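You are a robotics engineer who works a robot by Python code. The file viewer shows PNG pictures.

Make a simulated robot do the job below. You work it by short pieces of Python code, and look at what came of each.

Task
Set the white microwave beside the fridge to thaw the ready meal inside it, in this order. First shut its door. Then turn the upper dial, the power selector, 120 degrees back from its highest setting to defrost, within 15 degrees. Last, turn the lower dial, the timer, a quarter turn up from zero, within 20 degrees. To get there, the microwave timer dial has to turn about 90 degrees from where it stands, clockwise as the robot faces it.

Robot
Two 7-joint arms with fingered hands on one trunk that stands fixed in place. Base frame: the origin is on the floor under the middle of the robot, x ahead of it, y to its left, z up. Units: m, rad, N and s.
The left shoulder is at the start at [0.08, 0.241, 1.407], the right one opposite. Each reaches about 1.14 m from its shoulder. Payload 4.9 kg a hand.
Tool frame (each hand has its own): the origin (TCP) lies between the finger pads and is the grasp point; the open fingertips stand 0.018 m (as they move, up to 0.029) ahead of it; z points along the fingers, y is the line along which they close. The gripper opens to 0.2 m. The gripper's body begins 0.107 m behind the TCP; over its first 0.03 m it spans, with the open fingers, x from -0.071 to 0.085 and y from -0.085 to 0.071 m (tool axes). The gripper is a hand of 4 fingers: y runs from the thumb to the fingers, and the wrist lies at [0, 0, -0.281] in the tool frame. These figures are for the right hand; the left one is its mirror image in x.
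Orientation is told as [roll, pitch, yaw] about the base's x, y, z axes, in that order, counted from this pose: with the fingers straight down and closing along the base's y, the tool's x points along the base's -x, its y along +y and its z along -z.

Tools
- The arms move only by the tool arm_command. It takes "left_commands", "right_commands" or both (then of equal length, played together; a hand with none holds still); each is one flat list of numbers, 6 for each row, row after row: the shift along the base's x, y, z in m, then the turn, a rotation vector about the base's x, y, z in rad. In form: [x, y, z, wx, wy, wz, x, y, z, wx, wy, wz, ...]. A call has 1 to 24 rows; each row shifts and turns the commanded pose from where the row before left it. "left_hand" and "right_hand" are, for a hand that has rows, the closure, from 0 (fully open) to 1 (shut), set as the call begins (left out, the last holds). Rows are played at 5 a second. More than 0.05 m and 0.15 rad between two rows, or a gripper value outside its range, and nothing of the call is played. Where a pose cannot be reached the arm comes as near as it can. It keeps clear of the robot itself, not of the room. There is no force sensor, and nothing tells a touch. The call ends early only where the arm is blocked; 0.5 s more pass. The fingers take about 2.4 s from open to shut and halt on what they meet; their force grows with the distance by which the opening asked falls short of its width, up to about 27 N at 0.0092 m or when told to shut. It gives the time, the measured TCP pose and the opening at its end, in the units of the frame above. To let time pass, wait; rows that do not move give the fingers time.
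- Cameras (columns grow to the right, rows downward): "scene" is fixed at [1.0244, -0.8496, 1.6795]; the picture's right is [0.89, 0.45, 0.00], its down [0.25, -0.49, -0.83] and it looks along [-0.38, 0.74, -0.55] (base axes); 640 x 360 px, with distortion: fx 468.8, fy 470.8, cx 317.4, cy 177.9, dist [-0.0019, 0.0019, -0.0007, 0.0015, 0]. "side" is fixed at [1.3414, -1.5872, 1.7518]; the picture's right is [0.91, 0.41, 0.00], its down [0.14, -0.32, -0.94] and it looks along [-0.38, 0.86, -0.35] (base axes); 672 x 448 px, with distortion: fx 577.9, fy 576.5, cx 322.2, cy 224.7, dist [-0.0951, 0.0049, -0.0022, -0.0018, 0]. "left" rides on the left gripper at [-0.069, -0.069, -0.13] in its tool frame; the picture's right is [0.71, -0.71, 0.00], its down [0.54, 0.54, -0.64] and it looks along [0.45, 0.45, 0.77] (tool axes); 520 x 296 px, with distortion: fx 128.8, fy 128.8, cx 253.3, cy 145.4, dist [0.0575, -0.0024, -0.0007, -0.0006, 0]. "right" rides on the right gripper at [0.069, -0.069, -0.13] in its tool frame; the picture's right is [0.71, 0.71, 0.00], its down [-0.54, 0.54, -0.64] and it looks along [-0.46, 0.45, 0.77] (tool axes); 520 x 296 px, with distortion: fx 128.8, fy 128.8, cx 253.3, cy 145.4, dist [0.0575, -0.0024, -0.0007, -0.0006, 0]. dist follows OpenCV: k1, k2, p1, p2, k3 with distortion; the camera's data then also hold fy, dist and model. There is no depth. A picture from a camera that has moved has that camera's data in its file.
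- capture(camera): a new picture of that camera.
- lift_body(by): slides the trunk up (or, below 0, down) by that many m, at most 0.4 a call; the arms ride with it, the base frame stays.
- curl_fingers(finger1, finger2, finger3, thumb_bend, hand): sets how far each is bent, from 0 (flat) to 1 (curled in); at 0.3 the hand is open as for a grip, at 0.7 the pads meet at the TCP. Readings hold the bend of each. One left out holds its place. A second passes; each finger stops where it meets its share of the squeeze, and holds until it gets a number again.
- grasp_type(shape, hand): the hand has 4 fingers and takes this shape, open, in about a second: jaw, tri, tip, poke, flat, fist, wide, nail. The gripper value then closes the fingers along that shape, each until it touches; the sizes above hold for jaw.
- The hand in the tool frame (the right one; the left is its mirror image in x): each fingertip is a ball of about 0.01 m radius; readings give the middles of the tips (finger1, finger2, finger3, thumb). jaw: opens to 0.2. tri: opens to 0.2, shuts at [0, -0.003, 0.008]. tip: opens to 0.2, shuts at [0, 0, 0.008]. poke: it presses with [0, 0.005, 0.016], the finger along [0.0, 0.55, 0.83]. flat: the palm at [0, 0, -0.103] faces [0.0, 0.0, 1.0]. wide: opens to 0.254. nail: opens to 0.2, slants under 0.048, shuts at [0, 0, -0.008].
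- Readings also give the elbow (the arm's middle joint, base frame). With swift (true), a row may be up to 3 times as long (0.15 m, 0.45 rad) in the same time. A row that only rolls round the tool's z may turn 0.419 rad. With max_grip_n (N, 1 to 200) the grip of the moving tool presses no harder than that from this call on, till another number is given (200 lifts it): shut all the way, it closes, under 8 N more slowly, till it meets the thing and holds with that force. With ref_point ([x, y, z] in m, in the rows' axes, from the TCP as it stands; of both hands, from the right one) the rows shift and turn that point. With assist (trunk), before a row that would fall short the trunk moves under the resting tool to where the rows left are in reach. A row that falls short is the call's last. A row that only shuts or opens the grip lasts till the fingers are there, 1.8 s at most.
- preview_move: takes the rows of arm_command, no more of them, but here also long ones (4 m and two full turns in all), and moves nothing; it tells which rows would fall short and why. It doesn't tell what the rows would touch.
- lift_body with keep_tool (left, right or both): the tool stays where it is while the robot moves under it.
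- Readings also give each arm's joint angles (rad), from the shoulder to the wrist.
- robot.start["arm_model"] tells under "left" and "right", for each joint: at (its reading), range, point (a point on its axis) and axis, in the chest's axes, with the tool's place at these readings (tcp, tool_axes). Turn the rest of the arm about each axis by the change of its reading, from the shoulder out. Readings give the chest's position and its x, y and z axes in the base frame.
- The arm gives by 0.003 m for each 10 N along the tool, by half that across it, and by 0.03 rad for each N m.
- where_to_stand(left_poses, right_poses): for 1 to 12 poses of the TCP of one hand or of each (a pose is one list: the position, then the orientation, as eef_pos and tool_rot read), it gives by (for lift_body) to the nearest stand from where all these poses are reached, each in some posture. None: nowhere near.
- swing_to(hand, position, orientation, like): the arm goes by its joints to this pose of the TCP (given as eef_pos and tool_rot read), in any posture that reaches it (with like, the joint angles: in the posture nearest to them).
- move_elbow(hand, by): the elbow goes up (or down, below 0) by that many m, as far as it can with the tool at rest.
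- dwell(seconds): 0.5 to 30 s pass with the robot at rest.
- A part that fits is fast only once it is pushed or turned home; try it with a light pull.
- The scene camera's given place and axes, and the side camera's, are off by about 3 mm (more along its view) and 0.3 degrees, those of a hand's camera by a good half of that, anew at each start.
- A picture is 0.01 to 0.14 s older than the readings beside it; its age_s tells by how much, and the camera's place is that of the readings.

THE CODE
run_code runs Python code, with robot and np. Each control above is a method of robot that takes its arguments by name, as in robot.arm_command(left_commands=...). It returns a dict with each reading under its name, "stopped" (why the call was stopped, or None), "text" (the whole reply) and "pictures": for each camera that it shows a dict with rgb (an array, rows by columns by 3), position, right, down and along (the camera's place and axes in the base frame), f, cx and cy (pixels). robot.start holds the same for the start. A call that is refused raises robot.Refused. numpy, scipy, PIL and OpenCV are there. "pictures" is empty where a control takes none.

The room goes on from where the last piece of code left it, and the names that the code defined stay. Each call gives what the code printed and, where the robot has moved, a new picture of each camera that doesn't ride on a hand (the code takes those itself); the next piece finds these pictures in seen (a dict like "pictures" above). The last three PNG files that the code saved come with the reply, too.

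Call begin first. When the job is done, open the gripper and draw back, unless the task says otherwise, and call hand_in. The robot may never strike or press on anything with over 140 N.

Request:
begin()

```text
The code runs in /workdir/runs/start0.
t: 0.0
left_eef_pos: [0.5668, 0.1575, 1.3297]
left_tool_rot: [0.0, 0.002, 0.001]
left_gripper_width: 0.1999
left_shape: jaw
left_bend: [0.3, 0.3, 0.3, 0.3]
left_fingertips: [[-0.1105, 0.0001, 0.0081], [0.0003, 0.1094, 0.0078], [0.11, 0.0001, 0.0076], [-0.0004, -0.1102, 0.0078]]
left_joint angles: [0.803, 1.752, -1.206, 2.021, -1.244, 1.81, -0.279]
left_elbow: [0.4124, 0.5271, 1.5003]
right_eef_pos: [0.6328, -0.5094, 1.2988]
right_tool_rot: [0.0, 0.004, 0.0]
right_gripper_width: 0.1998
right_shape: jaw
right_bend: [0.3, 0.3, 0.3, 0.3]
right_fingertips: [[0.1089, 0.0, 0.0074], [0.0, 0.1087, 0.007], [-0.1085, -0.0005, 0.0077], [-0.0001, -0.1098, 0.008]]
right_joint angles: [-0.367, 1.765, 1.368, 1.691, 1.354, 1.744, 0.208]
right_elbow: [0.5043, -0.1227, 1.5012]
trunk travel left (down, up): [-0.425, 0.415]
chest position: [0.0085, 0.0001, 1.4074]
chest axes: [[1.0, 0.0, -0.005], [0.0, 1.0, -0.0004], [0.005, 0.0004, 1.0]]
at 0 s; pictures: scene, side
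```

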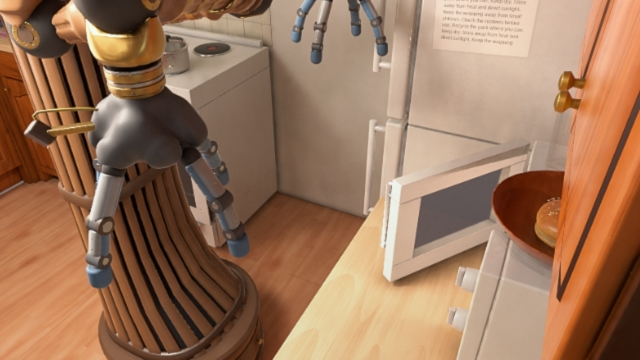

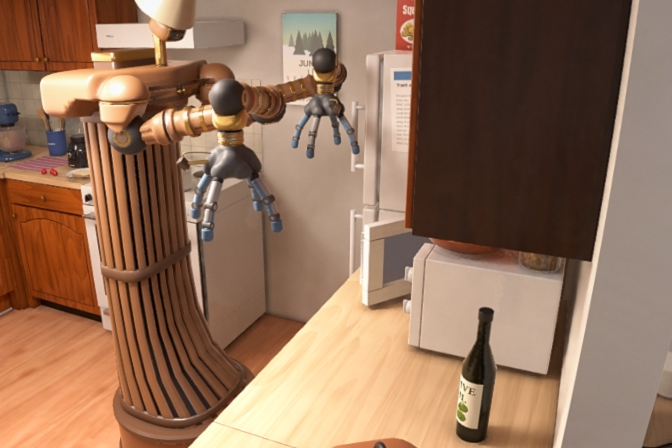

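```python
import numpy as np, cv2, os
from PIL import Image
print(robot.start.keys())
print(robot.start['arm_model'])
def save(p,name,scale=2,crop=None):
    im=Image.fromarray(p['rgb'] if isinstance(p,dict) else p)
    if crop: im=im.crop(crop)
    im=im.resize((int(im.width*scale),int(im.height*scale)),Image.LANCZOS)
    im.save(name)
P0=robot.start['pictures']
for k,v in P0.items(): print(k,{a:b for a,b in v.items() if a!='rgb'})
l=robot.capture(camera='left'); r=robot.capture(camera='right')
print(l['text'])
save(l['pictures']['left'],'l.png',2.5); save(r['pictures']['right'],'r.png',2.5)
save(P0['scene'],'s.png',4,(340,100,640,360))
for k,v in {**l['pictures'],**r['pictures']}.items(): print(k,{a:b for a,b in v.items() if a!='rgb'})
```

```text
dict_keys(['stopped', 'text', 't', 'left_eef_pos', 'left_tool_rot', 'left_gripper_width', 'left_shape', 'left_bend', 'left_fingertips', 'left_joint angles', 'left_elbow', 'right_eef_pos', 'right_tool_rot', 'right_gripper_width', 'right_shape', 'right_bend', 'right_fingertips', 'right_joint angles', 'right_elbow', 'trunk travel left (down, up)', 'chest position', 'chest axes', 'pictures', 'arm_model'])
{'left': {'at': [0.80233, 1.75214, -1.2062, 2.02039, -1.24459, 1.80973, -0.27978], 'range': [[-1.8675, 1.8675], [-1.15192, 2.16421], [-2.56563, 2.56563], [0.03491, 2.56563], [-2.86234, 2.86234], [-2.00713, 2.00713], [-3.00197, 3.00197]], 'point': [[0.0723, 0.2403, 0.1109], [0.0729, 0.2403, 0.0006], [0.1645, 0.3352, 0.0253], [0.4041, 0.5277, 0.0976], [0.476, 0.4182, 0.1423], [0.5507, 0.156, 0.2093], [0.5514, 0.1561, 0.1393]], 'axis': [[-0.005, -0.0004, 1.0], [0.7189, -0.6951, 0.0033], [-0.6828, -0.707, -0.1842], [0.3781, -0.1263, -0.9171], [-0.2663, 0.934, -0.2384], [0.961, 0.2763, 0.0089], [-0.009, -0.0007, 1.0]], 'slides': [False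, False, False, False, False, False, False], 'tcp': [0.5533, 0.1562, -0.0714], 'tool_axes': [[-1.0, 0.0, -0.009], [-0.0001, 1.0, 0.0007], [0.009, 0.0007, -1.0]]}, 'right': {'at': [-0.36582, 1.7654, 1.36764, 1.69087, 1.3542, 1.74446, 0.20682], 'range': [[-1.8675, 1.8675], [-1.15192, 2.16421], [-2.56563, 2.56563], [0.03491, 2.56563], [-2.86234, 2.86234], [-2.00713, 2.00713], [-3.00197, 3.00197]], 'point': [[0.0723, -0.2416, 0.1107], [0.0729, -0.2415, 0.0004], [0.1957, -0.1945, 0.027], [0.4952, -0.1231, 0.0973], [0.5609, -0.2406, 0.1294], [0.6173, -0.5112, 0.1782], [0.6179, -0.5112, 0.1082]], 'axis': [[0.005, 0.0004, -1.0], [0.3576, -0.9339, 0.0014], [0.9152, 0.3508, 0.1981], [0.2539, -0.1203, -0.9597], [0.2009, -0.964, 0.174], [0.9786, 0.2056, 0.0091], [0.0092, 0.0006, -1.0]], 'slides': [False, False, False, False, False, False, False], 'tcp': [0.6199, -0.5111, -0.1025], 'tool_axes': [[-1.0, -0.0002, -0.0092], [-0.0002, 1.0, 0.0006], [0.0092, 0.0006, -1.0]]}}
scene {'position': array([ 1.0244, -0.8496,  1.6795]), 'right': array([0.8911, 0.4539, 0.    ]), 'down': array([ 0.2512, -0.4932, -0.8328]), 'along': array([-0.378 ,  0.7421, -0.5535]), 'f': 468.8, 'cx': 317.4, 'cy': 177.9, 'fy': 470.8, 'dist': array([-0.0019,  0.0019, -0.0007,  0.0015,  0.    ]), 'model': 'radial', 'age_s': 0.089}
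right {'position': array([ 0.5655, -0.5796,  1.4287]), 'right': array([-0.7077,  0.7065,  0.0014]), 'down': array([0.5418, 0.5414, 0.643 ]), 'along': array([ 0.4535,  0.4558, -0.7659]), 'f': 128.8, 'cx': 253.3, 'cy': 145.4, 'fy': 128.8, 'dist': array([ 0.0575, -0.0024, -0.0007, -0.0006,  0.    ]), 'model': 'radial', 'age_s': 0.09}
left {'position': array([0.6374, 0.0875, 1.4593]), 'right': array([-7.076e-01, -7.066e-01,  5.000e-04]), 'down': array([-0.5412,  0.5424,  0.6425]), 'along': array([-0.4544,  0.4544, -0.7662]), 'f': 128.8, 'cx': 253.3, 'cy': 145.4, 'fy': 128.8, 'dist': array([ 0.0575, -0.0024, -0.0007, -0.0006,  0.    ]), 'model': 'radial', 'age_s': 0.107}
side {'position': array([ 1.3414, -1.5872,  1.7518]), 'right': array([0.9127, 0.4087, 0.    ]), 'down': array([ 0.1415, -0.3159, -0.9382]), 'along': array([-0.3834,  0.8563, -0.3462]), 'f': 577.9, 'cx': 322.2, 'cy': 224.7, 'fy': 576.5, 'dist': array([-0.0951,  0.0049, -0.0022, -0.0018,  0.    ]), 'model': 'radial', 'age_s': 0.101}
taken
left {'position': array([0.6374, 0.0875, 1.4593]), 'right': array([-7.076e-01, -7.066e-01,  5.000e-04]), 'down': array([-0.5412,  0.5424,  0.6425]), 'along': array([-0.4544,  0.4544, -0.7662]), 'f': 128.8, 'cx': 253.3, 'cy': 145.4, 'fy': 128.8, 'dist': array([ 0.0575, -0.0024, -0.0007, -0.0006,  0.    ]), 'model': 'radial', 'age_s': 0.107}
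right {'position': array([ 0.5655, -0.5796,  1.4287]), 'right': array([-0.7077,  0.7065,  0.0014]), 'down': array([0.5418, 0.5414, 0.643 ]), 'along': array([ 0.4535,  0.4558, -0.7659]), 'f': 128.8, 'cx': 253.3, 'cy': 145.4, 'fy': 128.8, 'dist': array([ 0.0575, -0.0024, -0.0007, -0.0006,  0.    ]), 'model': 'radial', 'age_s': 0.09}
at 0 s; pictures: l.png, r.png, s.png
```

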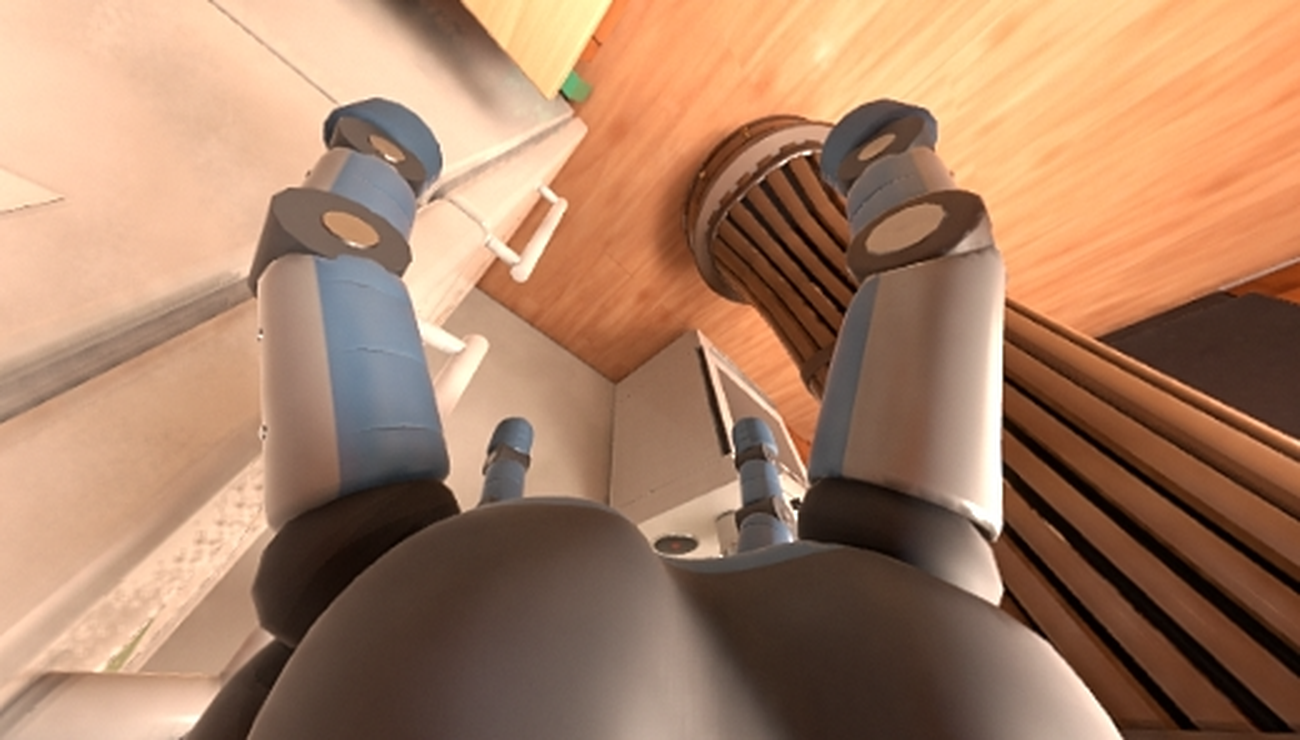

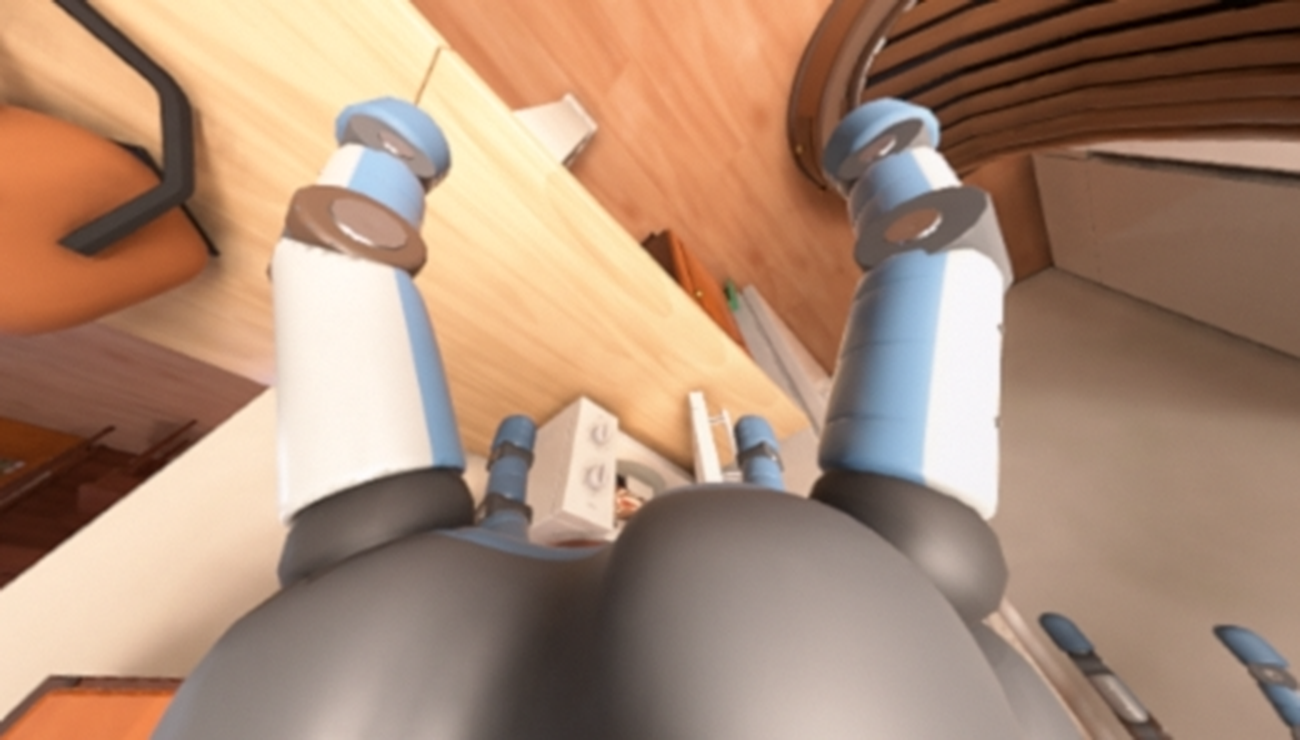

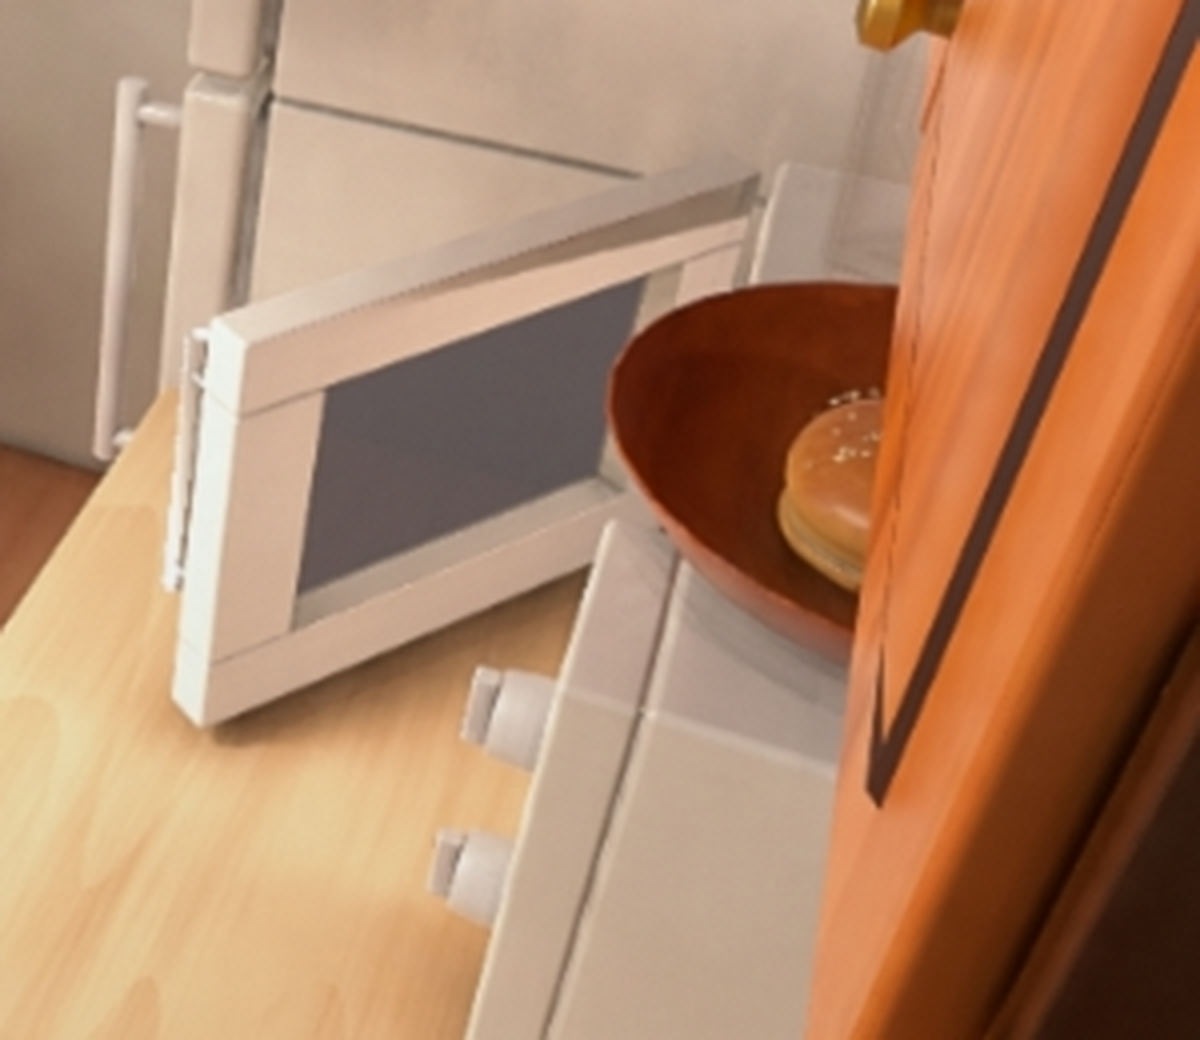

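```python
R0=r['pictures']['right']; L0=l['pictures']['left']
save(P0['side'],'a.png',6,(340,200,520,370))
save(R0,'b.png',8,(195,140,335,230))
```

```text
at 0 s; pictures: a.png, b.png
```

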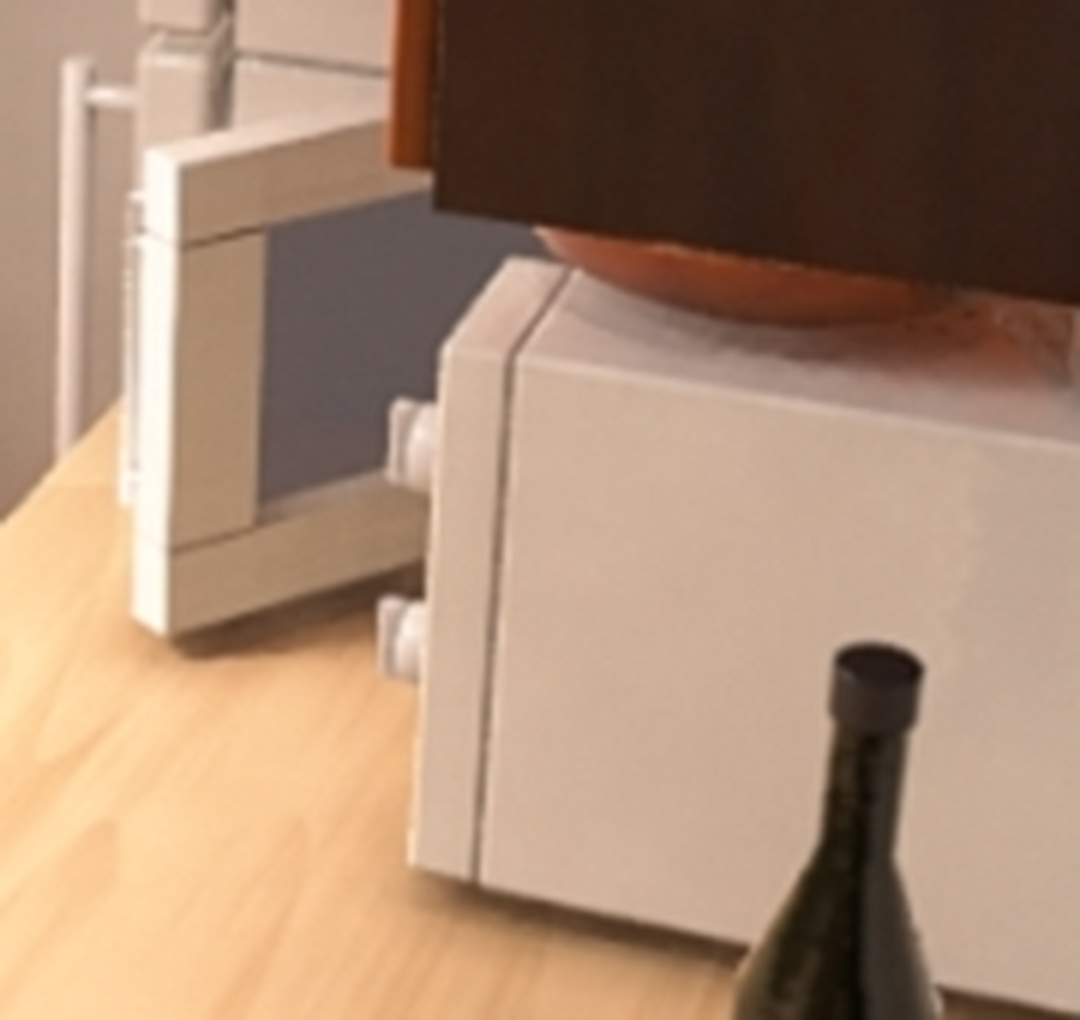

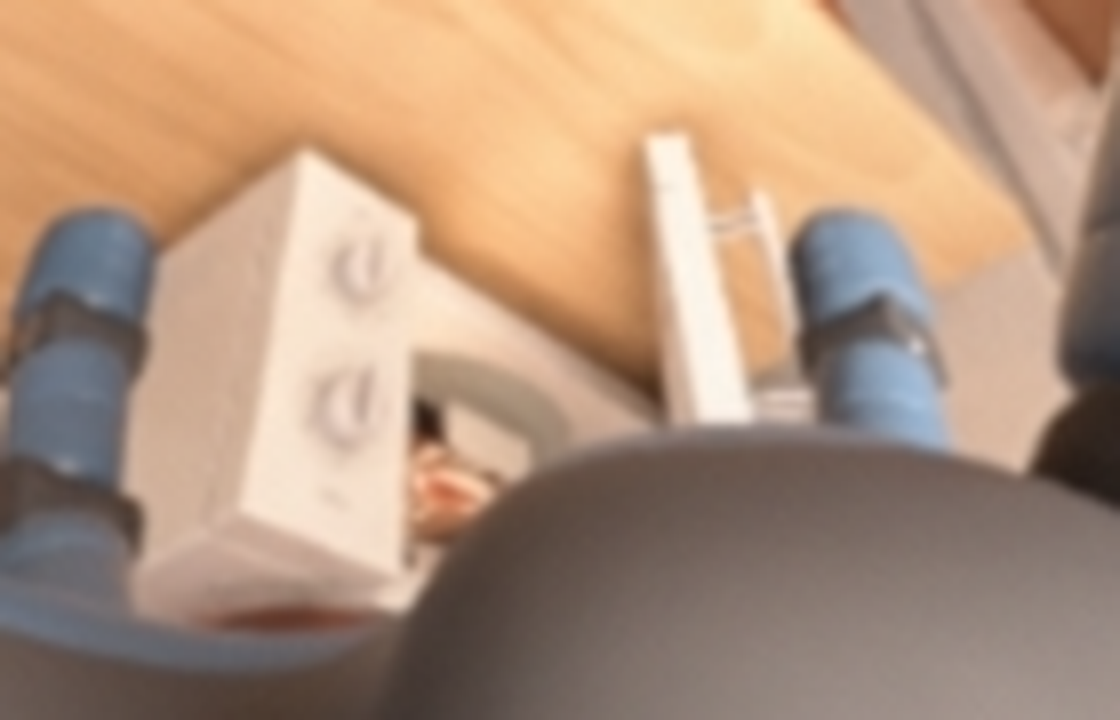

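```python
def Kof(c): return np.array([[c['f'],0,c['cx']],[0,c.get('fy',c['f']),c['cy']],[0,0,1.]])
def Rof(c):
    M=np.array([c['right'],c['down'],c['along']],float); U,_,V=np.linalg.svd(M); return U@V
def ray(c,uv):
    p=cv2.undistortPointsIter(np.array([[uv]],float),Kof(c),np.array(c['dist'],float),None,None,(3,100,1e-9))[0,0]
    d=Rof(c).T@np.array([p[0],p[1],1.]); return np.array(c['position'],float),d/np.linalg.norm(d)
def proj(c,X):
    X=np.atleast_2d(np.array(X,float)); Y=(X-c['position'])@Rof(c).T
    return cv2.projectPoints(Y,np.zeros(3),np.zeros(3),Kof(c),np.array(c['dist'],float))[0][:,0].squeeze()
def tri(obs):
    A=np.zeros((3,3));b=np.zeros(3)
    for c,uv in obs:
        o,d=ray(c,uv);M=np.eye(3)-np.outer(d,d);A+=M;b+=M@o
    X=np.linalg.solve(A,b)
    return X,[np.round(proj(c,X)-uv,1).tolist() for c,uv in obs]
def onplane(c,uv,ax,val):
    o,d=ray(c,uv); return o+d*(val-o[ax])/d[ax]
def cr(x0,y0,s): return lambda u,v:np.array([x0+u/s-.5,y0+v/s-.5])
S=lambda u,v:(P0['scene'],cr(340,100,4)(u,v)); D=lambda u,v:(P0['side'],cr(340,200,6)(u,v)); H=lambda u,v:(R0,cr(195,140,8)(u,v))
np.set_printoptions(precision=4,suppress=True,linewidth=150)
pts={'door top in':[S(245,343),D(180,165)],'door top out':[S(213,320),D(146,150)],
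'door bot in':[S(201,726),D(167,638),H(645,137)],'door bot out':[S(173,695),D(133,618),H(686,133)],
'panel TL':[S(610,522),D(510,258),H(400,575)],'panel TR':[S(555,690),D(443,350),H(243,512)],'panel BR':[D(410,865),H(305,150)],
'up dial':[S(472,705),D(392,440),H(365,405)],'lo dial':[S(438,862),D(380,635),H(375,265)],
'handle bot':[S(172,588),D(125,505),H(760,192)]}
for k,o in pts.items(): print(k,*tri(o))
```

```text
door top in [ 0.8328 -0.1228  1.1747] [[0.4, -0.1], [-0.3, 0.1]]
door top out [ 0.8131 -0.1145  1.1767] [[0.1, -0.0], [-0.1, 0.0]]
door bot in [ 0.8367 -0.1339  0.9266] [[0.2, 1.7], [-0.6, 0.1], [0.4, 0.6]]
door bot out [ 0.814 -0.118  0.926] [[-0.1, 1.5], [-0.2, -0.1], [0.3, 0.4]]
panel TL [ 1.0103 -0.1867  1.1781] [[0.1, 0.8], [-0.3, 0.6], [0.2, 0.7]]
panel TR [ 1.0099 -0.2943  1.1781] [[0.6, 0.8], [-0.4, 0.1], [0.1, 0.3]]
panel BR [ 1.0101 -0.295   0.9282] [[-0.5, 0.6], [0.0, 0.4]]
up dial [ 0.9786 -0.2475  1.1127] [[0.1, 1.2], [-0.0, -0.5], [0.2, 0.0]]
lo dial [ 0.979  -0.2486  1.0169] [[-0.2, 1.3], [0.1, -0.5], [0.2, 0.1]]
handle bot [ 0.7938 -0.0765  0.9657] [[-0.5, 0.6], [0.0, 0.2], [0.2, 0.4]]
at 0 s; pictures: none, as the robot has not moved
```

```python
for n,(u,v) in {'hinge in':(757,177),'hinge out':(728,158),'body TLfar':(783,163),'in free':(245,343),'out free':(213,320),'panel back':(668,535),'panel back2':(645,712)}.items():
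    print(n,onplane(*S(u,v),2,1.177))
sc=P0['scene'];sd=P0['side']
print('counter',[onplane(sc,p,2,0.915) for p in [(384,196),(275,359)]],[onplane(sd,p,2,0.915) for p in [(360,268),(190,447)]])
print('cabinet corner',tri([S(878,805),D(395,165)]))
print('cab knobs',onplane(sc,(562,100),0,0.95))
print('fridge',tri([S(130,80),D(75,58)]),tri([S(195,75),D(150,35)]),tri([S(272,95),D(236,57)]))
print('bowl',tri([S(607,400),D(535,230)]))
print('bottle',onplane(sd,(471,435),2,0.915))
print(onplane(sd,(405,229),1,-0.5),onplane(sd,(405,229),0,1.07))
```

```text
hinge in [1.0293 0.1508 1.177 ]
hinge out [1.0125 0.166  1.177 ]
body TLfar [1.0401 0.1737 1.177 ]
in free [ 0.833  -0.1267  1.177 ]
out free [ 0.813 -0.115  1.177]
panel back [ 1.0325 -0.1809  1.177 ]
panel back2 [ 1.0404 -0.2883  1.177 ]
counter [array([0.7087, 0.1787, 0.915 ]), array([ 0.7078, -0.4028,  0.915 ])] [array([0.713 , 0.1381, 0.915 ]), array([ 0.7098, -0.8434,  0.915 ])]
cabinet corner (array([ 1.0669, -0.5232,  1.3609]), [[-24.6, 11.6], [9.0, -6.5]])
cab knobs [ 0.95   -2.6251  2.3766]
fridge (array([0.5995, 0.3432, 1.0524]), [[0.2, -0.0], [-0.2, 0.0]]) (array([0.6615, 0.3064, 1.0869]), [[0.5, -0.1], [-0.4, 0.1]]) (array([0.7119, 0.3254, 1.0741]), [[0.1, -0.0], [-0.1, 0.0]])
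bowl (array([ 0.9895, -0.0395,  1.1377]), [[-1.0, 0.5], [0.6, -0.4]])
bottle [ 1.2335 -0.5709  0.915 ]
[ 1.0421 -0.5     1.331 ] [ 1.07   -0.6012  1.3702]
at 0 s; pictures: none, as the robot has not moved
```

```python
from scipy.spatial.transform import Rotation as Rot
from scipy.optimize import least_squares
RB=np.diag([-1.,1,-1])
def rpy2R(rpy): return Rot.from_euler('xyz',rpy).as_matrix()@RB
def R2rpy(R): return Rot.from_matrix(R@RB.T).as_euler('xyz')
ST={k:v for k,v in robot.start.items()}
def upd(r):
    for k,v in r.items():
        if k not in('pictures',): ST[k]=v
    return r
def pose(h): return np.array(ST[h+'_eef_pos'],float),rpy2R(ST[h+'_tool_rot'])
def fk(h,q,chest=None):
    m=robot.start['arm_model'][h]; R=np.eye(3);t=np.zeros(3);pts=[]
    for i in range(7):
        a=np.array(m['axis'][i]);a=a/np.linalg.norm(a);p=np.array(m['point'][i])
        pts.append(R@p+t)
        Ri=Rot.from_rotvec(a*(q[i]-m['at'][i])).as_matrix()
        t=R@(p-Ri@p)+t;R=R@Ri
    C=np.array(ST['chest axes']).T;c=np.array(ST['chest position'] if chest is None else chest)
    TA=np.array(m['tool_axes']).T
    return C@(R@np.array(m['tcp'])+t)+c, C@R@TA,[C@p+c for p in pts]
print(fk('right',ST['right_joint angles']))
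def Rfwd(roll_deg,yaw_deg=0,pitch_deg=0):
    # tool z ahead; roll about +x (clockwise as the robot faces it); roll 0: tool x down, y left
    return (Rot.from_euler('z',yaw_deg,degrees=True)*Rot.from_euler('y',pitch_deg,degrees=True)*Rot.from_euler('x',roll_deg,degrees=True)*Rot.from_euler('y',-90,degrees=True)).as_matrix()@RB
def ik(h,p,R,q0,chest=None,w=0.02):
    rg=np.array(robot.start['arm_model'][h]['range'])
    def f(q):
        a,b,_=fk(h,q,chest); return np.r_[(a-p)*10,Rot.from_matrix(b@R.T).as_rotvec()*3,w*(q-q0)]
    s=least_squares(f,np.clip(q0,rg[:,0]+.01,rg[:,1]-.01),bounds=(rg[:,0],rg[:,1]))
    return s.x,np.linalg.norm(s.fun[:6])
for roll in range(-180,180,45):
    R=Rfwd(roll); q,e=ik('right',np.array([0.99,-0.241,1.113]),R,np.array(ST['right_joint angles']))
    print(roll,'cam',np.round(R@[.069,-.069,0],3),q,round(e,3),fk('right',q)[2][3])
```

```text
(array([ 0.6281, -0.5105,  1.3017]), array([[-1.    , -0.0001,  0.0036],
       [-0.0001,  1.    , -0.0001],
       [-0.0036, -0.0001, -1.    ]]), [array([ 0.0814, -0.2415,  1.5178]), array([ 0.0814, -0.2414,  1.4075]), array([ 0.2043, -0.1942,  1.4334]), array([ 0.5041, -0.1225,  1.5021]), array([ 0.5701, -0.2399,  1.5338]), array([ 0.6271, -0.5104,  1.5824]), array([ 0.6273, -0.5104,  1.5124])])
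-180 cam [-0.     0.069  0.069] [ 0.402   0.4839 -0.5821  1.4713  2.7956  0.3664 -0.9855] 0.002 [ 0.31   -0.3139  1.0277]
-135 cam [-0.    -0.     0.098] [ 0.323   0.4631 -0.4627  1.4712  2.8623  0.3527 -0.3209] 0.002 [ 0.3082 -0.2979  1.0239]
-90 cam [-0.    -0.069  0.069] [ 0.3221  0.4629 -0.4615  1.4711  2.8623  0.3524  0.4639] 0.002 [ 0.3082 -0.2977  1.0239]
-45 cam [-0.    -0.098  0.   ] [ 0.3211  0.4626 -0.4601  1.471   2.8623  0.3522  1.2486] 0.003 [ 0.3081 -0.2975  1.0239]
0 cam [-0.    -0.069 -0.069] [ 0.32    0.4624 -0.4587  1.471   2.8623  0.3521  2.0333] 0.003 [ 0.3081 -0.2973  1.0238]
45 cam [-0.    -0.    -0.098] [-0.2444  1.8432  2.5656  1.4831  2.8623  1.1013 -0.1067] 0.986 [ 0.5139 -0.1569  1.4945]
90 cam [-0.     0.069 -0.069] [-0.2444  1.8433  2.5656  1.4831  2.8623  1.1013  0.6787] 0.986 [ 0.5139 -0.1569  1.4945]
135 cam [-0.     0.098 -0.   ] [-0.2443  1.8434  2.5656  1.4831  2.8623  1.1012  1.464 ] 0.985 [ 0.5139 -0.1569  1.4945]
at 0 s; pictures: none, as the robot has not moved
```

```python
rng=np.random.default_rng(0)
rg=np.array(robot.start['arm_model']['right']['range'])
def sols(h,p,R,n=25,chest=None):
    out=[]
    for i in range(n):
        q0=rng.uniform(rg[:,0],rg[:,1]); q,e=ik(h,np.array(p),R,q0,chest,w=0.001)
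        if e<0.005: out.append(q)
    return out
for q in sorted(sols('right',[0.99,-0.241,1.113],Rfwd(-135),30),key=lambda q:q[2]): print(q,fk('right',q)[2][3])
def rows_to(h,p,R,p0=None,R0=None,step=0.04,rstep=0.12,n=None):
    if p0 is None: p0,R0=pose(h)
    d=np.array(p)-p0; w=Rot.from_matrix(R@R0.T).as_rotvec()
    if n is None: n=max(1,int(np.ceil(max(np.linalg.norm(d)/step,np.linalg.norm(w)/rstep))))
    return [np.r_[d/n,w/n]]*n
flat=lambda rows:[float(x) for r in rows for x in r]
for roll in (-135,-45,0):
    rows=rows_to('right',[0.70,-0.33,1.17],Rfwd(roll))
    print(roll,len(rows)); print(robot.preview_move(right_commands=flat(rows))['text'])
```

```text
[ 0.7929  1.0125 -1.6077  1.4712 -0.6502 -0.7167 -2.2285] [ 0.3765 -0.4822  1.1693]
[ 0.5977  0.5755 -0.9101  1.4713 -0.5099 -0.4268 -3.002 ] [ 0.3186 -0.3635  1.0462]
[ 0.4738  0.5091 -0.6951  1.4714  2.7367  0.3829 -0.086 ] [ 0.3122 -0.33    1.0325]
[ 0.4437  0.4976 -0.6468  1.4714  2.7624  0.3753 -0.1359] [ 0.3111 -0.3231  1.0303]
[ 0.4416  0.4969 -0.6433  1.4714 -0.3767 -0.3746  3.0016] [ 0.3111 -0.3226  1.0302]
[ 0.3917  0.4806 -0.5658  1.4714  2.8068  0.3641 -0.2189] [ 0.3096 -0.3118  1.0271]
[ 0.3265  0.4637 -0.4674  1.4714  2.8623  0.353  -0.3188] [ 0.3082 -0.2986  1.0241]
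[-0.0124  0.4299  0.0166  1.4714  0.0085 -0.3304  2.3412] [ 0.3055 -0.2394  1.0182]
[-0.0844  0.4319  0.1176  1.4714  0.0693 -0.3317  2.2415] [ 0.3056 -0.2274  1.0186]
[-0.1871  0.4402  0.2629  1.4714  0.1563 -0.337   2.0973] [ 0.3063 -0.2098  1.02  ]
[-0.1913  0.4407  0.2689  1.4714  0.1599 -0.3374  2.0914] [ 0.3063 -0.2091  1.0201]
[-0.3324  0.4648  0.4739  1.4716 -2.8623  0.3532 -1.2553] [ 0.3082 -0.1831  1.0242]
[-0.3324  0.4648  0.474   1.4716 -2.8623  0.3532 -1.2553] [ 0.3082 -0.1831  1.0242]
[-0.3324  0.4648  0.474   1.4716 -2.8623  0.3532 -1.2553] [ 0.3082 -0.1831  1.0242]
[-0.3811  0.4772  0.5474  1.4714  0.3217 -0.361   1.8109] [ 0.3093 -0.1733  1.0265]
[-0.4334  0.4934  0.6281  1.4716 -2.7759  0.3719 -1.4127] [ 0.3107 -0.1622  1.0295]
[-0.5753  0.5597  0.8663  1.4713  0.4884 -0.4154  1.479 ] [ 0.3169 -0.1263  1.0428]
[-0.5892  0.5685  0.8914  1.4716 -2.6421  0.4215 -1.6887] [ 0.3178 -0.1222  1.0447]
[-0.7251  0.7071  1.191   1.4716 -2.5289  0.5137 -2.015 ] [ 0.3331 -0.0697  1.0775]
[-0.7263  0.7093  1.1947  1.4713  0.6143 -0.5149  1.1218] [ 0.3334 -0.0691  1.0781]
[-0.7766  1.1498  1.7632  1.4716 -2.519   0.8045 -2.658 ] [0.3988 0.0134 1.2176]
[-0.7072  1.3557  1.9986  1.4712  0.5458 -0.9335  0.2288] [0.4353 0.0114 1.2953]
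[-0.6711  1.4258  2.085   1.4716 -2.6317  0.9764 -3.002 ] [0.4481 0.0037 1.3228]
[-0.6145  1.5129  2.2021  1.4712  0.4578 -1.0281  0.0219] [ 0.4644 -0.0122  1.3573]
[-0.5206  1.6213  2.3716  1.4716 -2.7646  1.0911  3.002 ] [ 0.4846 -0.0436  1.4005]
-135 22
every row is in reach
right fingertips at the last pose, as now bent (base frame): [[0.708, -0.407, 1.246], [0.708, -0.407, 1.092], [0.707, -0.253, 1.092], [0.708, -0.252, 1.247]]
-45 15
right hand would fall short: row 11, 12, 13, 14, 15 (row 11: joint 5 at its end (1 is at the shoulder); short by 0.007 m and 0.052 rad; another posture of the arm reaches the last pose; with assist the robot looks for a place from which the rows are in reach)
right fingertips at the last pose, as now bent (base frame): [[0.708, -0.407, 1.093], [0.707, -0.253, 1.093], [0.706, -0.253, 1.247], [0.707, -0.408, 1.248]]
0 14
right hand would fall short: row 12, 13, 14 (row 12: joint 2, 5 at its end (1 is at the shoulder); short by 0.01 m and 0.07 rad; another posture of the arm reaches the last pose; with assist the robot looks for a place from which the rows are in reach)
right fingertips at the last pose, as now bent (base frame): [[0.707, -0.331, 1.061], [0.707, -0.222, 1.17], [0.706, -0.331, 1.279], [0.707, -0.441, 1.17]]
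at 0 s; pictures: scene, side
```

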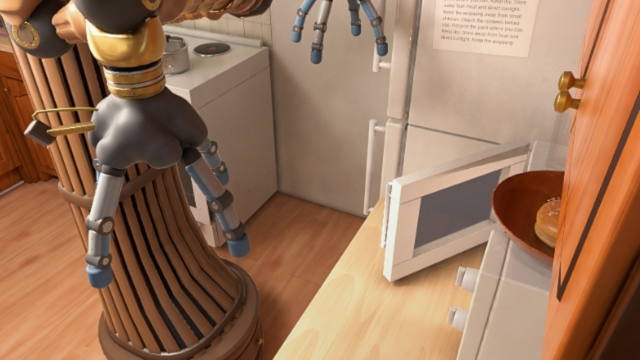

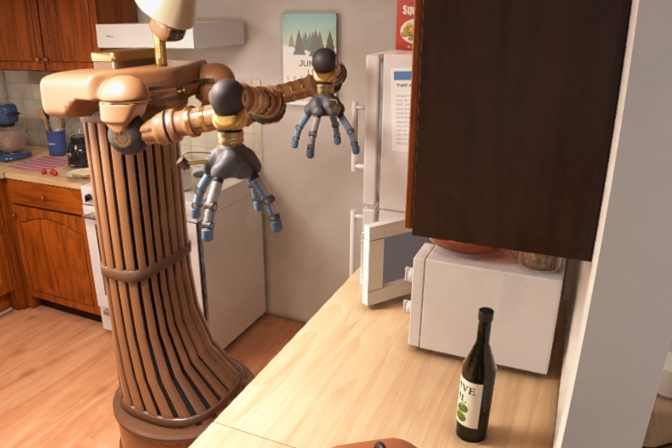

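```python
def show(h):
    p,R=pose(h); print('t',ST['t'],h,p,'z',R[:,2],'y',R[:,1],'w',ST[h+'_gripper_width'],'\n q',ST[h+'_joint angles'],'elbow',ST[h+'_elbow'],'chest',ST['chest position'],'stop',ST['stopped'])
def play(h,rows,**kw):
    for i in range(0,len(rows),24):
        r=upd(robot.arm_command(**{h+'_commands':flat(rows[i:i+24])},**kw))
        if r['stopped']: print('STOPPED',r['text']); break
    return r
def go(h,p,R,step=0.04,rstep=0.12,**kw):
    r=play(h,rows_to(h,p,R,step=step,rstep=rstep),**kw); show(h); return r
def cap(c): return robot.capture(camera=c)['pictures'][c]
r=go('right',[0.70,-0.36,1.20],Rfwd(-135))
print(r['text'])
R1=cap('right'); save(R1,'r.png',2.5)
```

```text
t 5.8 right [ 0.6796 -0.401   1.2249] z [ 0.871  -0.3946 -0.2927] y [-0.3966 -0.2129 -0.893 ] w 0.1998 
 q [-0.775, 0.281, 1.002, 2.457, 2.861, 1.295, -0.457] elbow [0.2093, -0.167, 0.9829] chest [0.0051, 0.0014, 1.4064] stop None
t: 5.8
left_eef_pos: [0.5665, 0.1578, 1.3296]
left_tool_rot: [-0.002, 0.002, 0.001]
left_gripper_width: 0.1999
left_shape: jaw
left_bend: [0.3, 0.3, 0.3, 0.3]
left_fingertips: [[-0.1105, 0.0001, 0.0081], [0.0003, 0.1094, 0.0078], [0.11, 0.0001, 0.0076], [-0.0004, -0.1102, 0.0078]]
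left_joint angles: [0.801, 1.751, -1.208, 2.016, -1.244, 1.81, -0.283]
left_elbow: [0.4124, 0.5271, 1.5003]
right_eef_pos: [0.6796, -0.401, 1.2249]
right_tool_rot: [-1.254, 0.349, 1.257]
right_gripper_width: 0.1998
right_shape: jaw
right_bend: [0.3, 0.3, 0.3, 0.3]
right_fingertips: [[0.1089, 0.0, 0.0074], [0.0, 0.1087, 0.007], [-0.1085, -0.0005, 0.0077], [-0.0001, -0.1098, 0.008]]
right_joint angles: [-0.775, 0.281, 1.002, 2.457, 2.861, 1.295, -0.457]
right_elbow: [0.2093, -0.167, 0.9829]
right hand out of reach, approached as far as the arm can: row 17 (row 17: joint 5 at its end (1 is at the shoulder); short by 0.008 m and 0.105 rad)
right joints allow a turn about the tool's z of: [3.491, -2.618]
trunk travel left (down, up): [-0.425, 0.415]
chest position: [0.0051, 0.0014, 1.4064]
chest axes: [[1.0, 0.0, -0.0038], [0.0, 1.0, -0.0006], [0.0038, 0.0006, 1.0]]
at 6 s; pictures: scene, side, r.png
```

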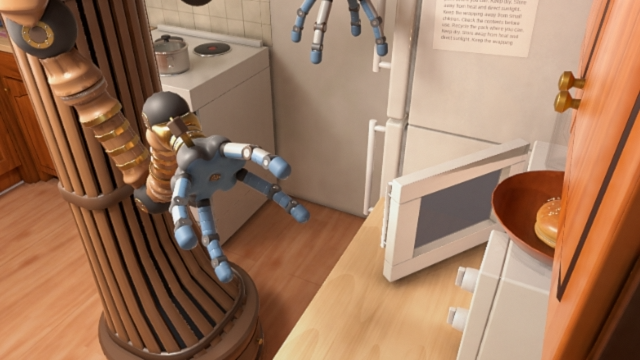

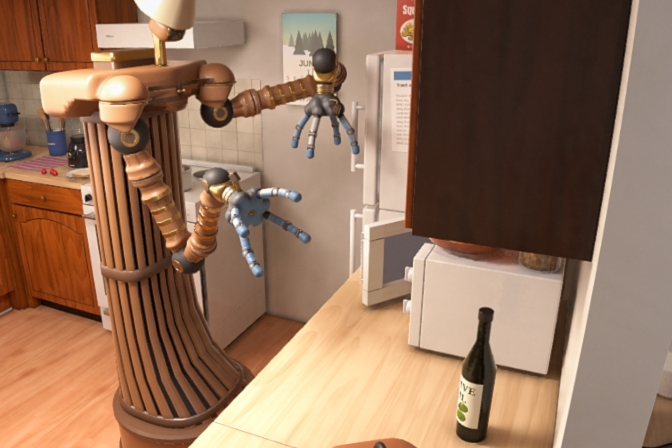

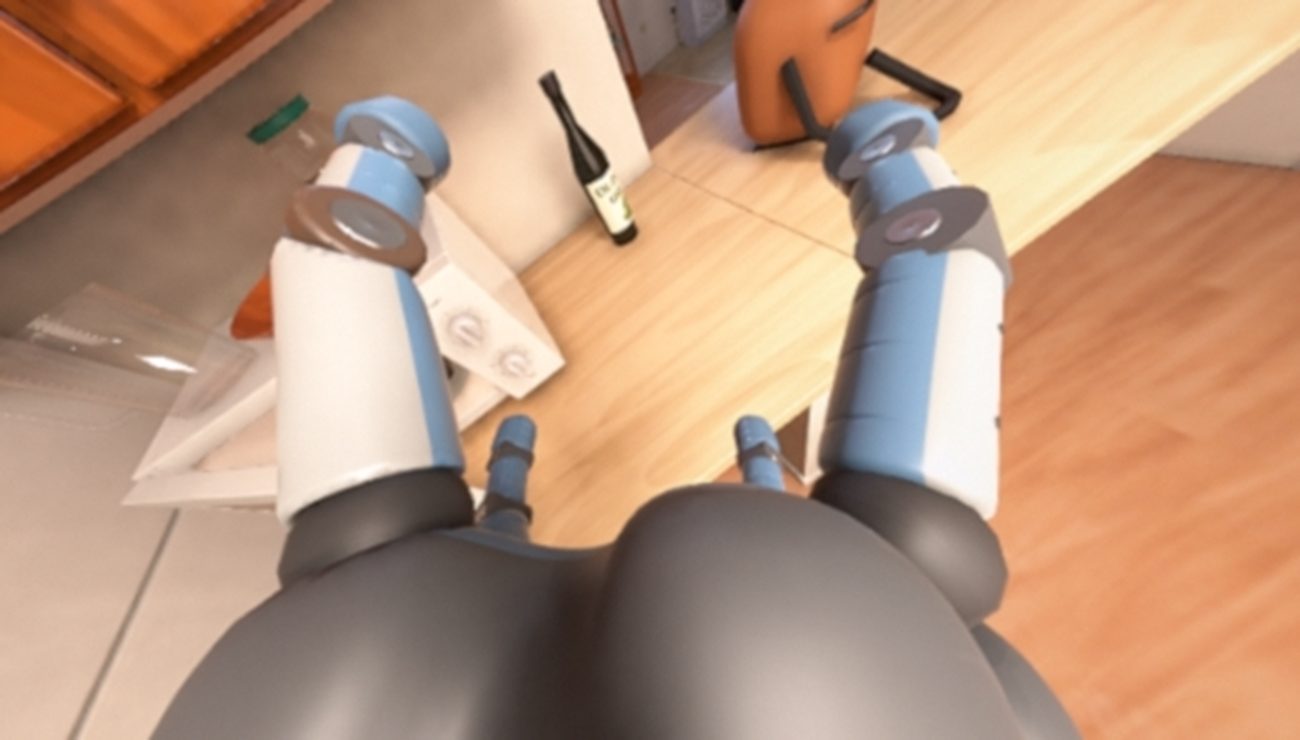

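```python
for p in ([0.74,-0.36,1.18],[0.99,-0.241,1.113],[0.99,-0.241,1.017],[1.0,-0.05,1.15]):
    print(p)
    for q in sorted(sols('right',p,Rfwd(-135),40),key=lambda q:q[2])[::2]: print(q,fk('right',q)[2][3])
```

```text
[0.74, -0.36, 1.18]
[ 0.8775  1.9357 -2.5637  2.2148  2.5905  1.4392  1.7962] [ 0.3701 -0.5566  1.5343]
[ 1.1271  1.7292 -2.3106  2.2147  2.5128  1.2491  1.5072] [ 0.2969 -0.63    1.45  ]
[ 1.5851  0.8822 -1.833   2.2146 -0.4104 -0.675  -2.7199] [ 0.1134 -0.5793  1.1143]
[ 1.7467  0.2702 -1.5991  2.2146  0.2482 -0.6123  2.4246] [ 0.0985 -0.364   0.9754]
[ 1.6046  0.0539 -1.3302  2.2146  0.4391 -0.6916  2.0633] [ 0.1175 -0.2756  0.9607]
[ 1.2504  0.0234 -0.9568  2.2146  0.4621 -0.707   2.0139] [ 0.1214 -0.2622  0.9602]
[ 1.0797  0.019  -0.7828  2.2147  0.4659 -0.7097  2.0056] [ 0.1221 -0.2599  0.9601]
[ 0.8352  0.0157 -0.5352  2.2147  0.4695 -0.7123  1.9977] [ 0.1228 -0.2577  0.9601]
[ 0.6976  0.0146 -0.3962  2.2147  0.4711 -0.7135  1.9942] [ 0.1231 -0.2568  0.9601]
[ 0.6324  0.0143 -0.3304  2.2148  0.4718 -0.714   1.9928] [ 0.1232 -0.2564  0.9601]
[ 0.3762  0.0135 -0.0721  2.2148  0.4742 -0.7158  1.9874] [ 0.1237 -0.2549  0.9601]
[-0.2356  0.0158  0.5452  2.2148  0.4802 -0.7203  1.9741] [ 0.1249 -0.2512  0.9601]
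[-0.943   0.0446  1.2725  2.2147  0.5012 -0.7375  1.9256] [ 0.1294 -0.2374  0.9605]
[-1.5085 -0.7383  1.3626  2.2148  2.8623  0.6209  0.1745] [ 0.1004 -0.5367  1.0702]
[-1.5085 -0.7383  1.3626  2.2148  2.8623  0.6209  0.1745] [ 0.1004 -0.5367  1.0702]
[-1.0815  0.5384  1.7065  2.2146  0.6476 -1.035   1.3507] [ 0.2202 -0.0613  1.02  ]
[-0.6016  1.6294  2.2252  2.2146  0.3122 -1.6818  0.2334] [ 0.4659 -0.0137  1.4082]
[-0.2664  1.9366  2.5656  2.2147  0.0328 -1.7657 -0.245 ] [ 0.4987 -0.1487  1.5348]
[0.99, -0.241, 1.113]
[ 0.3973  1.7149 -2.5656  1.4606 -0.2812 -1.136  -1.2552] [ 0.4994 -0.3926  1.4371]
[ 0.4704  1.6615 -2.4492  1.4606 -0.3382 -1.1063 -1.3579] [ 0.4895 -0.4199  1.416 ]
[ 0.7684  1.1624 -1.773   1.4606 -0.6183 -0.8058 -2.0374] [ 0.3991 -0.4941  1.2219]
[ 0.7734  0.8484 -1.3954  1.4606 -0.6515 -0.6011 -2.4597] [ 0.3503 -0.4489  1.1167]
[ 0.7526  0.7815 -1.2991  1.4607 -0.6384 -0.5566 -2.5676] [ 0.3413 -0.4319  1.0974]
[ 0.5915  0.5807 -0.9034  1.4607 -0.5074 -0.4226 -3.002 ] [ 0.318  -0.3621  1.0471]
[ 0.4335  0.5018 -0.6325  1.4608  2.7706  0.3704 -0.1463] [ 0.3105 -0.3207  1.0309]
[ 0.3281  0.4714 -0.4703  1.4608  2.8623  0.3505 -0.3138] [ 0.3079 -0.2986  1.0253]
[ 0.2059  0.4497 -0.2908  1.4608 -0.1723 -0.3361  2.6444] [ 0.3062 -0.2757  1.0214]
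[-0.2818  0.4623  0.4053  1.4608  0.2487 -0.3453  1.9443] [ 0.3073 -0.1909  1.0236]
[-0.3711  0.483   0.5393  1.4608  0.3256 -0.3593  1.8077] [ 0.3091 -0.1733  1.0274]
[-0.6262  0.6092  0.9766  1.4607  0.5433 -0.4439  1.3489] [ 0.3213 -0.1068  1.0534]
[-0.6729  0.6549  1.078   1.4607  0.5815 -0.4746  1.2393] [ 0.3264 -0.0892  1.0642]
[-0.7186  0.7174  1.1956  1.4607  0.6174 -0.5164  1.1105] [ 0.3337 -0.0681  1.0799]
[-0.7862  0.973   1.5547  1.461  -2.488   0.6862 -2.4311] [ 0.3691 -0.0075  1.1558]
[-0.5662  1.565   2.2807  1.4606  0.4176 -1.0532 -0.0557] [ 0.4722 -0.0269  1.3776]
[-0.3951  1.7148  2.5656  1.4606  0.2791 -1.1371 -0.3143] [ 0.4998 -0.0887  1.437 ]
[0.99, -0.241, 1.017]
[ 0.3754  1.5114 -2.5652  1.2693 -0.3809 -1.1336 -1.2338] [ 0.4998 -0.3822  1.346 ]
[ 0.7243  0.7662 -1.4046  1.2694  2.1508  0.5285  0.9919] [ 0.3414 -0.4185  1.0895]
[ 0.4212  0.4709 -0.6529  1.2696 -0.9102 -0.2156 -2.7444] [ 0.3007 -0.3122  1.0233]
[ 0.1852  0.4196 -0.276   1.2696 -0.5378 -0.1315  3.002 ] [ 0.2954 -0.2694  1.0147]
[ 0.1103  0.4129 -0.163   1.2696  2.8016  0.1173 -0.3821] [ 0.2948 -0.2574  1.0137]
[-0.0295  0.4096  0.046   1.2696  0.1162 -0.1101  2.2225] [ 0.2945 -0.2358  1.0132]
[-0.0812  0.4113  0.123   1.2697 -2.8623  0.1147 -1.1119] [ 0.2947 -0.2277  1.0134]
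[-0.2909  0.4365  0.4437  1.2698 -2.3807  0.1652 -1.7231] [ 0.2972 -0.1933  1.0174]
[-0.3499  0.4501  0.5384  1.2695  0.8438 -0.1873  1.2939] [ 0.2986 -0.1825  1.0197]
[-0.4011  0.4649  0.6231  1.2698 -2.2434  0.2098 -1.9412] [ 0.3002 -0.1724  1.0222]
[-0.4919  0.5006  0.783   1.2698 -2.171   0.2579 -2.0941] [ 0.3042 -0.1524  1.0287]
[-0.6128  0.5805  1.0326  1.2698 -2.1212  0.3498 -2.2926] [ 0.3141 -0.118   1.0446]
[-0.7295  0.8052  1.4666  1.2698 -2.1681  0.5664 -2.6061] [ 0.3485 -0.054   1.1002]
[-0.4377  1.4642  2.4557  1.2693  0.4508 -1.1001 -0.2482] [ 0.489  -0.0769  1.3278]
[-0.4067  1.4884  2.5092  1.2698 -2.7261  1.1182  2.8508] [ 0.4947 -0.0875  1.3371]
[1.0, -0.05, 1.15]
[ 0.0768  1.756  -2.5656  1.3793  0.0392 -1.1813 -1.3654] [ 0.5244 -0.252   1.4554]
[ 0.4271  1.1094 -1.5839  1.3793 -0.5154 -0.9804 -2.2408] [ 0.4597 -0.3684  1.2075]
[ 0.2757  0.7211 -0.9524  1.3795  2.4337  0.7234  0.4243] [ 0.389  -0.2931  1.087 ]
[ 0.0643  0.5989 -0.5544  1.3796  2.4002  0.5958  0.1902] [ 0.3605 -0.2365  1.0575]
[ 0.0097  0.582  -0.464   1.3796 -0.7417 -0.5703 -3.002 ] [ 0.3554 -0.2244  1.0538]
[-0.2986  0.5442  0.0156  1.3796 -0.7047 -0.4491  3.002 ] [ 0.3338 -0.1623  1.0458]
[-0.2986  0.5442  0.0156  1.3796 -0.7047 -0.4491  3.002 ] [ 0.3338 -0.1623  1.0458]
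[-0.5698  0.5775  0.4368  1.3796  2.5564  0.3524 -0.4661] [ 0.32   -0.1063  1.0527]
[-0.7987  0.6777  0.8394  1.3797  2.8623  0.2742 -1.0028] [ 0.3112 -0.0453  1.0759]
[-0.9516  0.8541  1.217   1.3797 -2.8623  0.2743 -1.8431] [0.3112 0.0196 1.124 ]
[-0.9585  0.8689  1.2419  1.3795  0.3178 -0.2791  1.2384] [0.3117 0.0239 1.1284]
[-0.9712  0.9002  1.2922  1.3797 -2.7518  0.2916 -2.0202] [0.3129 0.0325 1.1379]
[-0.9978  1.0071  1.4488  1.3795  0.5735 -0.3466  0.787 ] [0.3193 0.0575 1.1722]
[-0.654   1.7558  2.5656  1.3793  0.5645 -0.9336 -0.51  ] [0.4457 0.0133 1.4553]
at 6 s; pictures: none, as the robot has not moved
```

```python
pt=np.array([0.72,-0.40,1.20])
qt,e=ik('right',pt,Rfwd(-135),np.array([1.45,1.1,-1.9,2.2,2.6,0.8,0.7]),w=0.01); print(qt,e,fk('right',qt)[2][3])
q0=np.array(ST['right_joint angles'])
for s in np.linspace(0,1,9):
    p,R,J=fk('right',q0+(qt-q0)*s); print(round(s,2),p,R[:,2],J[3],J[5])
print('stove',onplane(sc,(278,191),2,0),onplane(sc,(216,247),2,0))
print('bowl',[onplane(sc,(492,199),2,z) for z in (1.22,1.25)],[onplane(sd,(429,238),2,z) for z in (1.22,1.25)])
```

```text
[ 1.6037  1.15   -1.9089  2.2518  2.6358  0.7153  0.7507] 9.749861547596202e-06 [ 0.1039 -0.644   1.2116]
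0.0 [ 0.6745 -0.4012  1.2287] [ 0.873  -0.3942 -0.2874] [ 0.2069 -0.1633  0.9833] [ 0.4294 -0.2906  1.3094]
0.12 [ 0.7092 -0.3851  1.3373] [ 0.9172 -0.3885 -0.0891] [ 0.268  -0.1698  1.0058] [ 0.4517 -0.2761  1.3622]
0.25 [ 0.7216 -0.3724  1.4586] [ 0.9144 -0.3799  0.1401] [ 0.3252 -0.2066  1.0331] [ 0.4649 -0.2658  1.4192]
0.38 [ 0.7163 -0.3484  1.5641] [ 0.8724 -0.3349  0.3562] [ 0.3658 -0.2703  1.0632] [ 0.4714 -0.2544  1.464 ]
0.5 [ 0.7106 -0.309   1.625 ] [ 0.8264 -0.2363  0.5112] [ 0.38   -0.3531  1.0939] [ 0.4786 -0.2428  1.4814]
0.62 [ 0.7217 -0.2698  1.6196] [ 0.8196 -0.1023  0.5638] [ 0.3612 -0.4444  1.1241] [ 0.4916 -0.2411  1.4613]
0.75 [ 0.7487 -0.2601  1.5393] [0.8714 0.0149 0.4905] [ 0.307  -0.5319  1.1533] [ 0.5041 -0.2644  1.4016]
0.88 [ 0.7636 -0.3047  1.3915] [0.9545 0.057  0.2929] [ 0.2192 -0.6026  1.182 ] [ 0.4957 -0.3208  1.3093]
1.0 [ 0.72 -0.4   1.2 ] [ 1. -0.  0.] [ 0.1039 -0.644   1.2116] [ 0.4393 -0.4001  1.2   ]
stove [-0.2743  1.1605  0.    ] [-0.3027  0.57    0.    ]
bowl [array([ 0.9969, -0.1584,  1.22  ]), array([ 0.9987, -0.2036,  1.25  ])] [array([ 1.0369, -0.2507,  1.22  ]), array([ 1.0541, -0.3261,  1.25  ])]
at 6 s; pictures: none, as the robot has not moved
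```

```python
try:
    r=upd(robot.swing_to(hand='right',position=pt.tolist(),orientation=R2rpy(Rfwd(-135)).tolist(),like=qt.tolist())); print(r['text'])
except robot.Refused as e: print('refused',e)
show('right')
R1=cap('right'); save(R1,'r.png',2.5)
```

```text
t: 15.1
left_eef_pos: [0.5668, 0.1558, 1.3294]
left_tool_rot: [0.0, 0.002, 0.001]
left_gripper_width: 0.1999
left_shape: jaw
left_bend: [0.3, 0.3, 0.3, 0.3]
left_fingertips: [[-0.1105, 0.0001, 0.0081], [0.0003, 0.1094, 0.0078], [0.11, 0.0001, 0.0076], [-0.0004, -0.1102, 0.0078]]
left_joint angles: [0.801, 1.751, -1.211, 2.016, -1.248, 1.81, -0.283]
left_elbow: [0.4129, 0.5275, 1.5027]
right_eef_pos: [0.7194, -0.4, 1.2002]
right_tool_rot: [-1.576, 0.786, 1.564]
right_gripper_width: 0.1998
right_shape: jaw
right_bend: [0.3, 0.3, 0.3, 0.3]
right_fingertips: [[0.1089, 0.0, 0.0074], [0.0, 0.1087, 0.007], [-0.1085, -0.0005, 0.0077], [-0.0001, -0.1098, 0.008]]
right_joint angles: [1.62, 1.136, -1.913, 2.269, 2.627, 0.717, 0.737]
right_elbow: [0.1002, -0.6413, 1.2079]
trunk travel left (down, up): [-0.425, 0.415]
chest position: [0.0051, -0.0009, 1.4096]
chest axes: [[1.0, 0.0, -0.0036], [0.0, 1.0, 0.0008], [0.0036, -0.0008, 1.0]]
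t 15.1 right [ 0.7194 -0.4     1.2002] z [ 1.     -0.0031  0.0037] y [ 0.0004 -0.7075 -0.7067] w 0.1998 
 q [1.62, 1.136, -1.913, 2.269, 2.627, 0.717, 0.737] elbow [0.1002, -0.6413, 1.2079] chest [0.0051, -0.0009, 1.4096] stop None
at 15 s; pictures: scene, side, r.png
```

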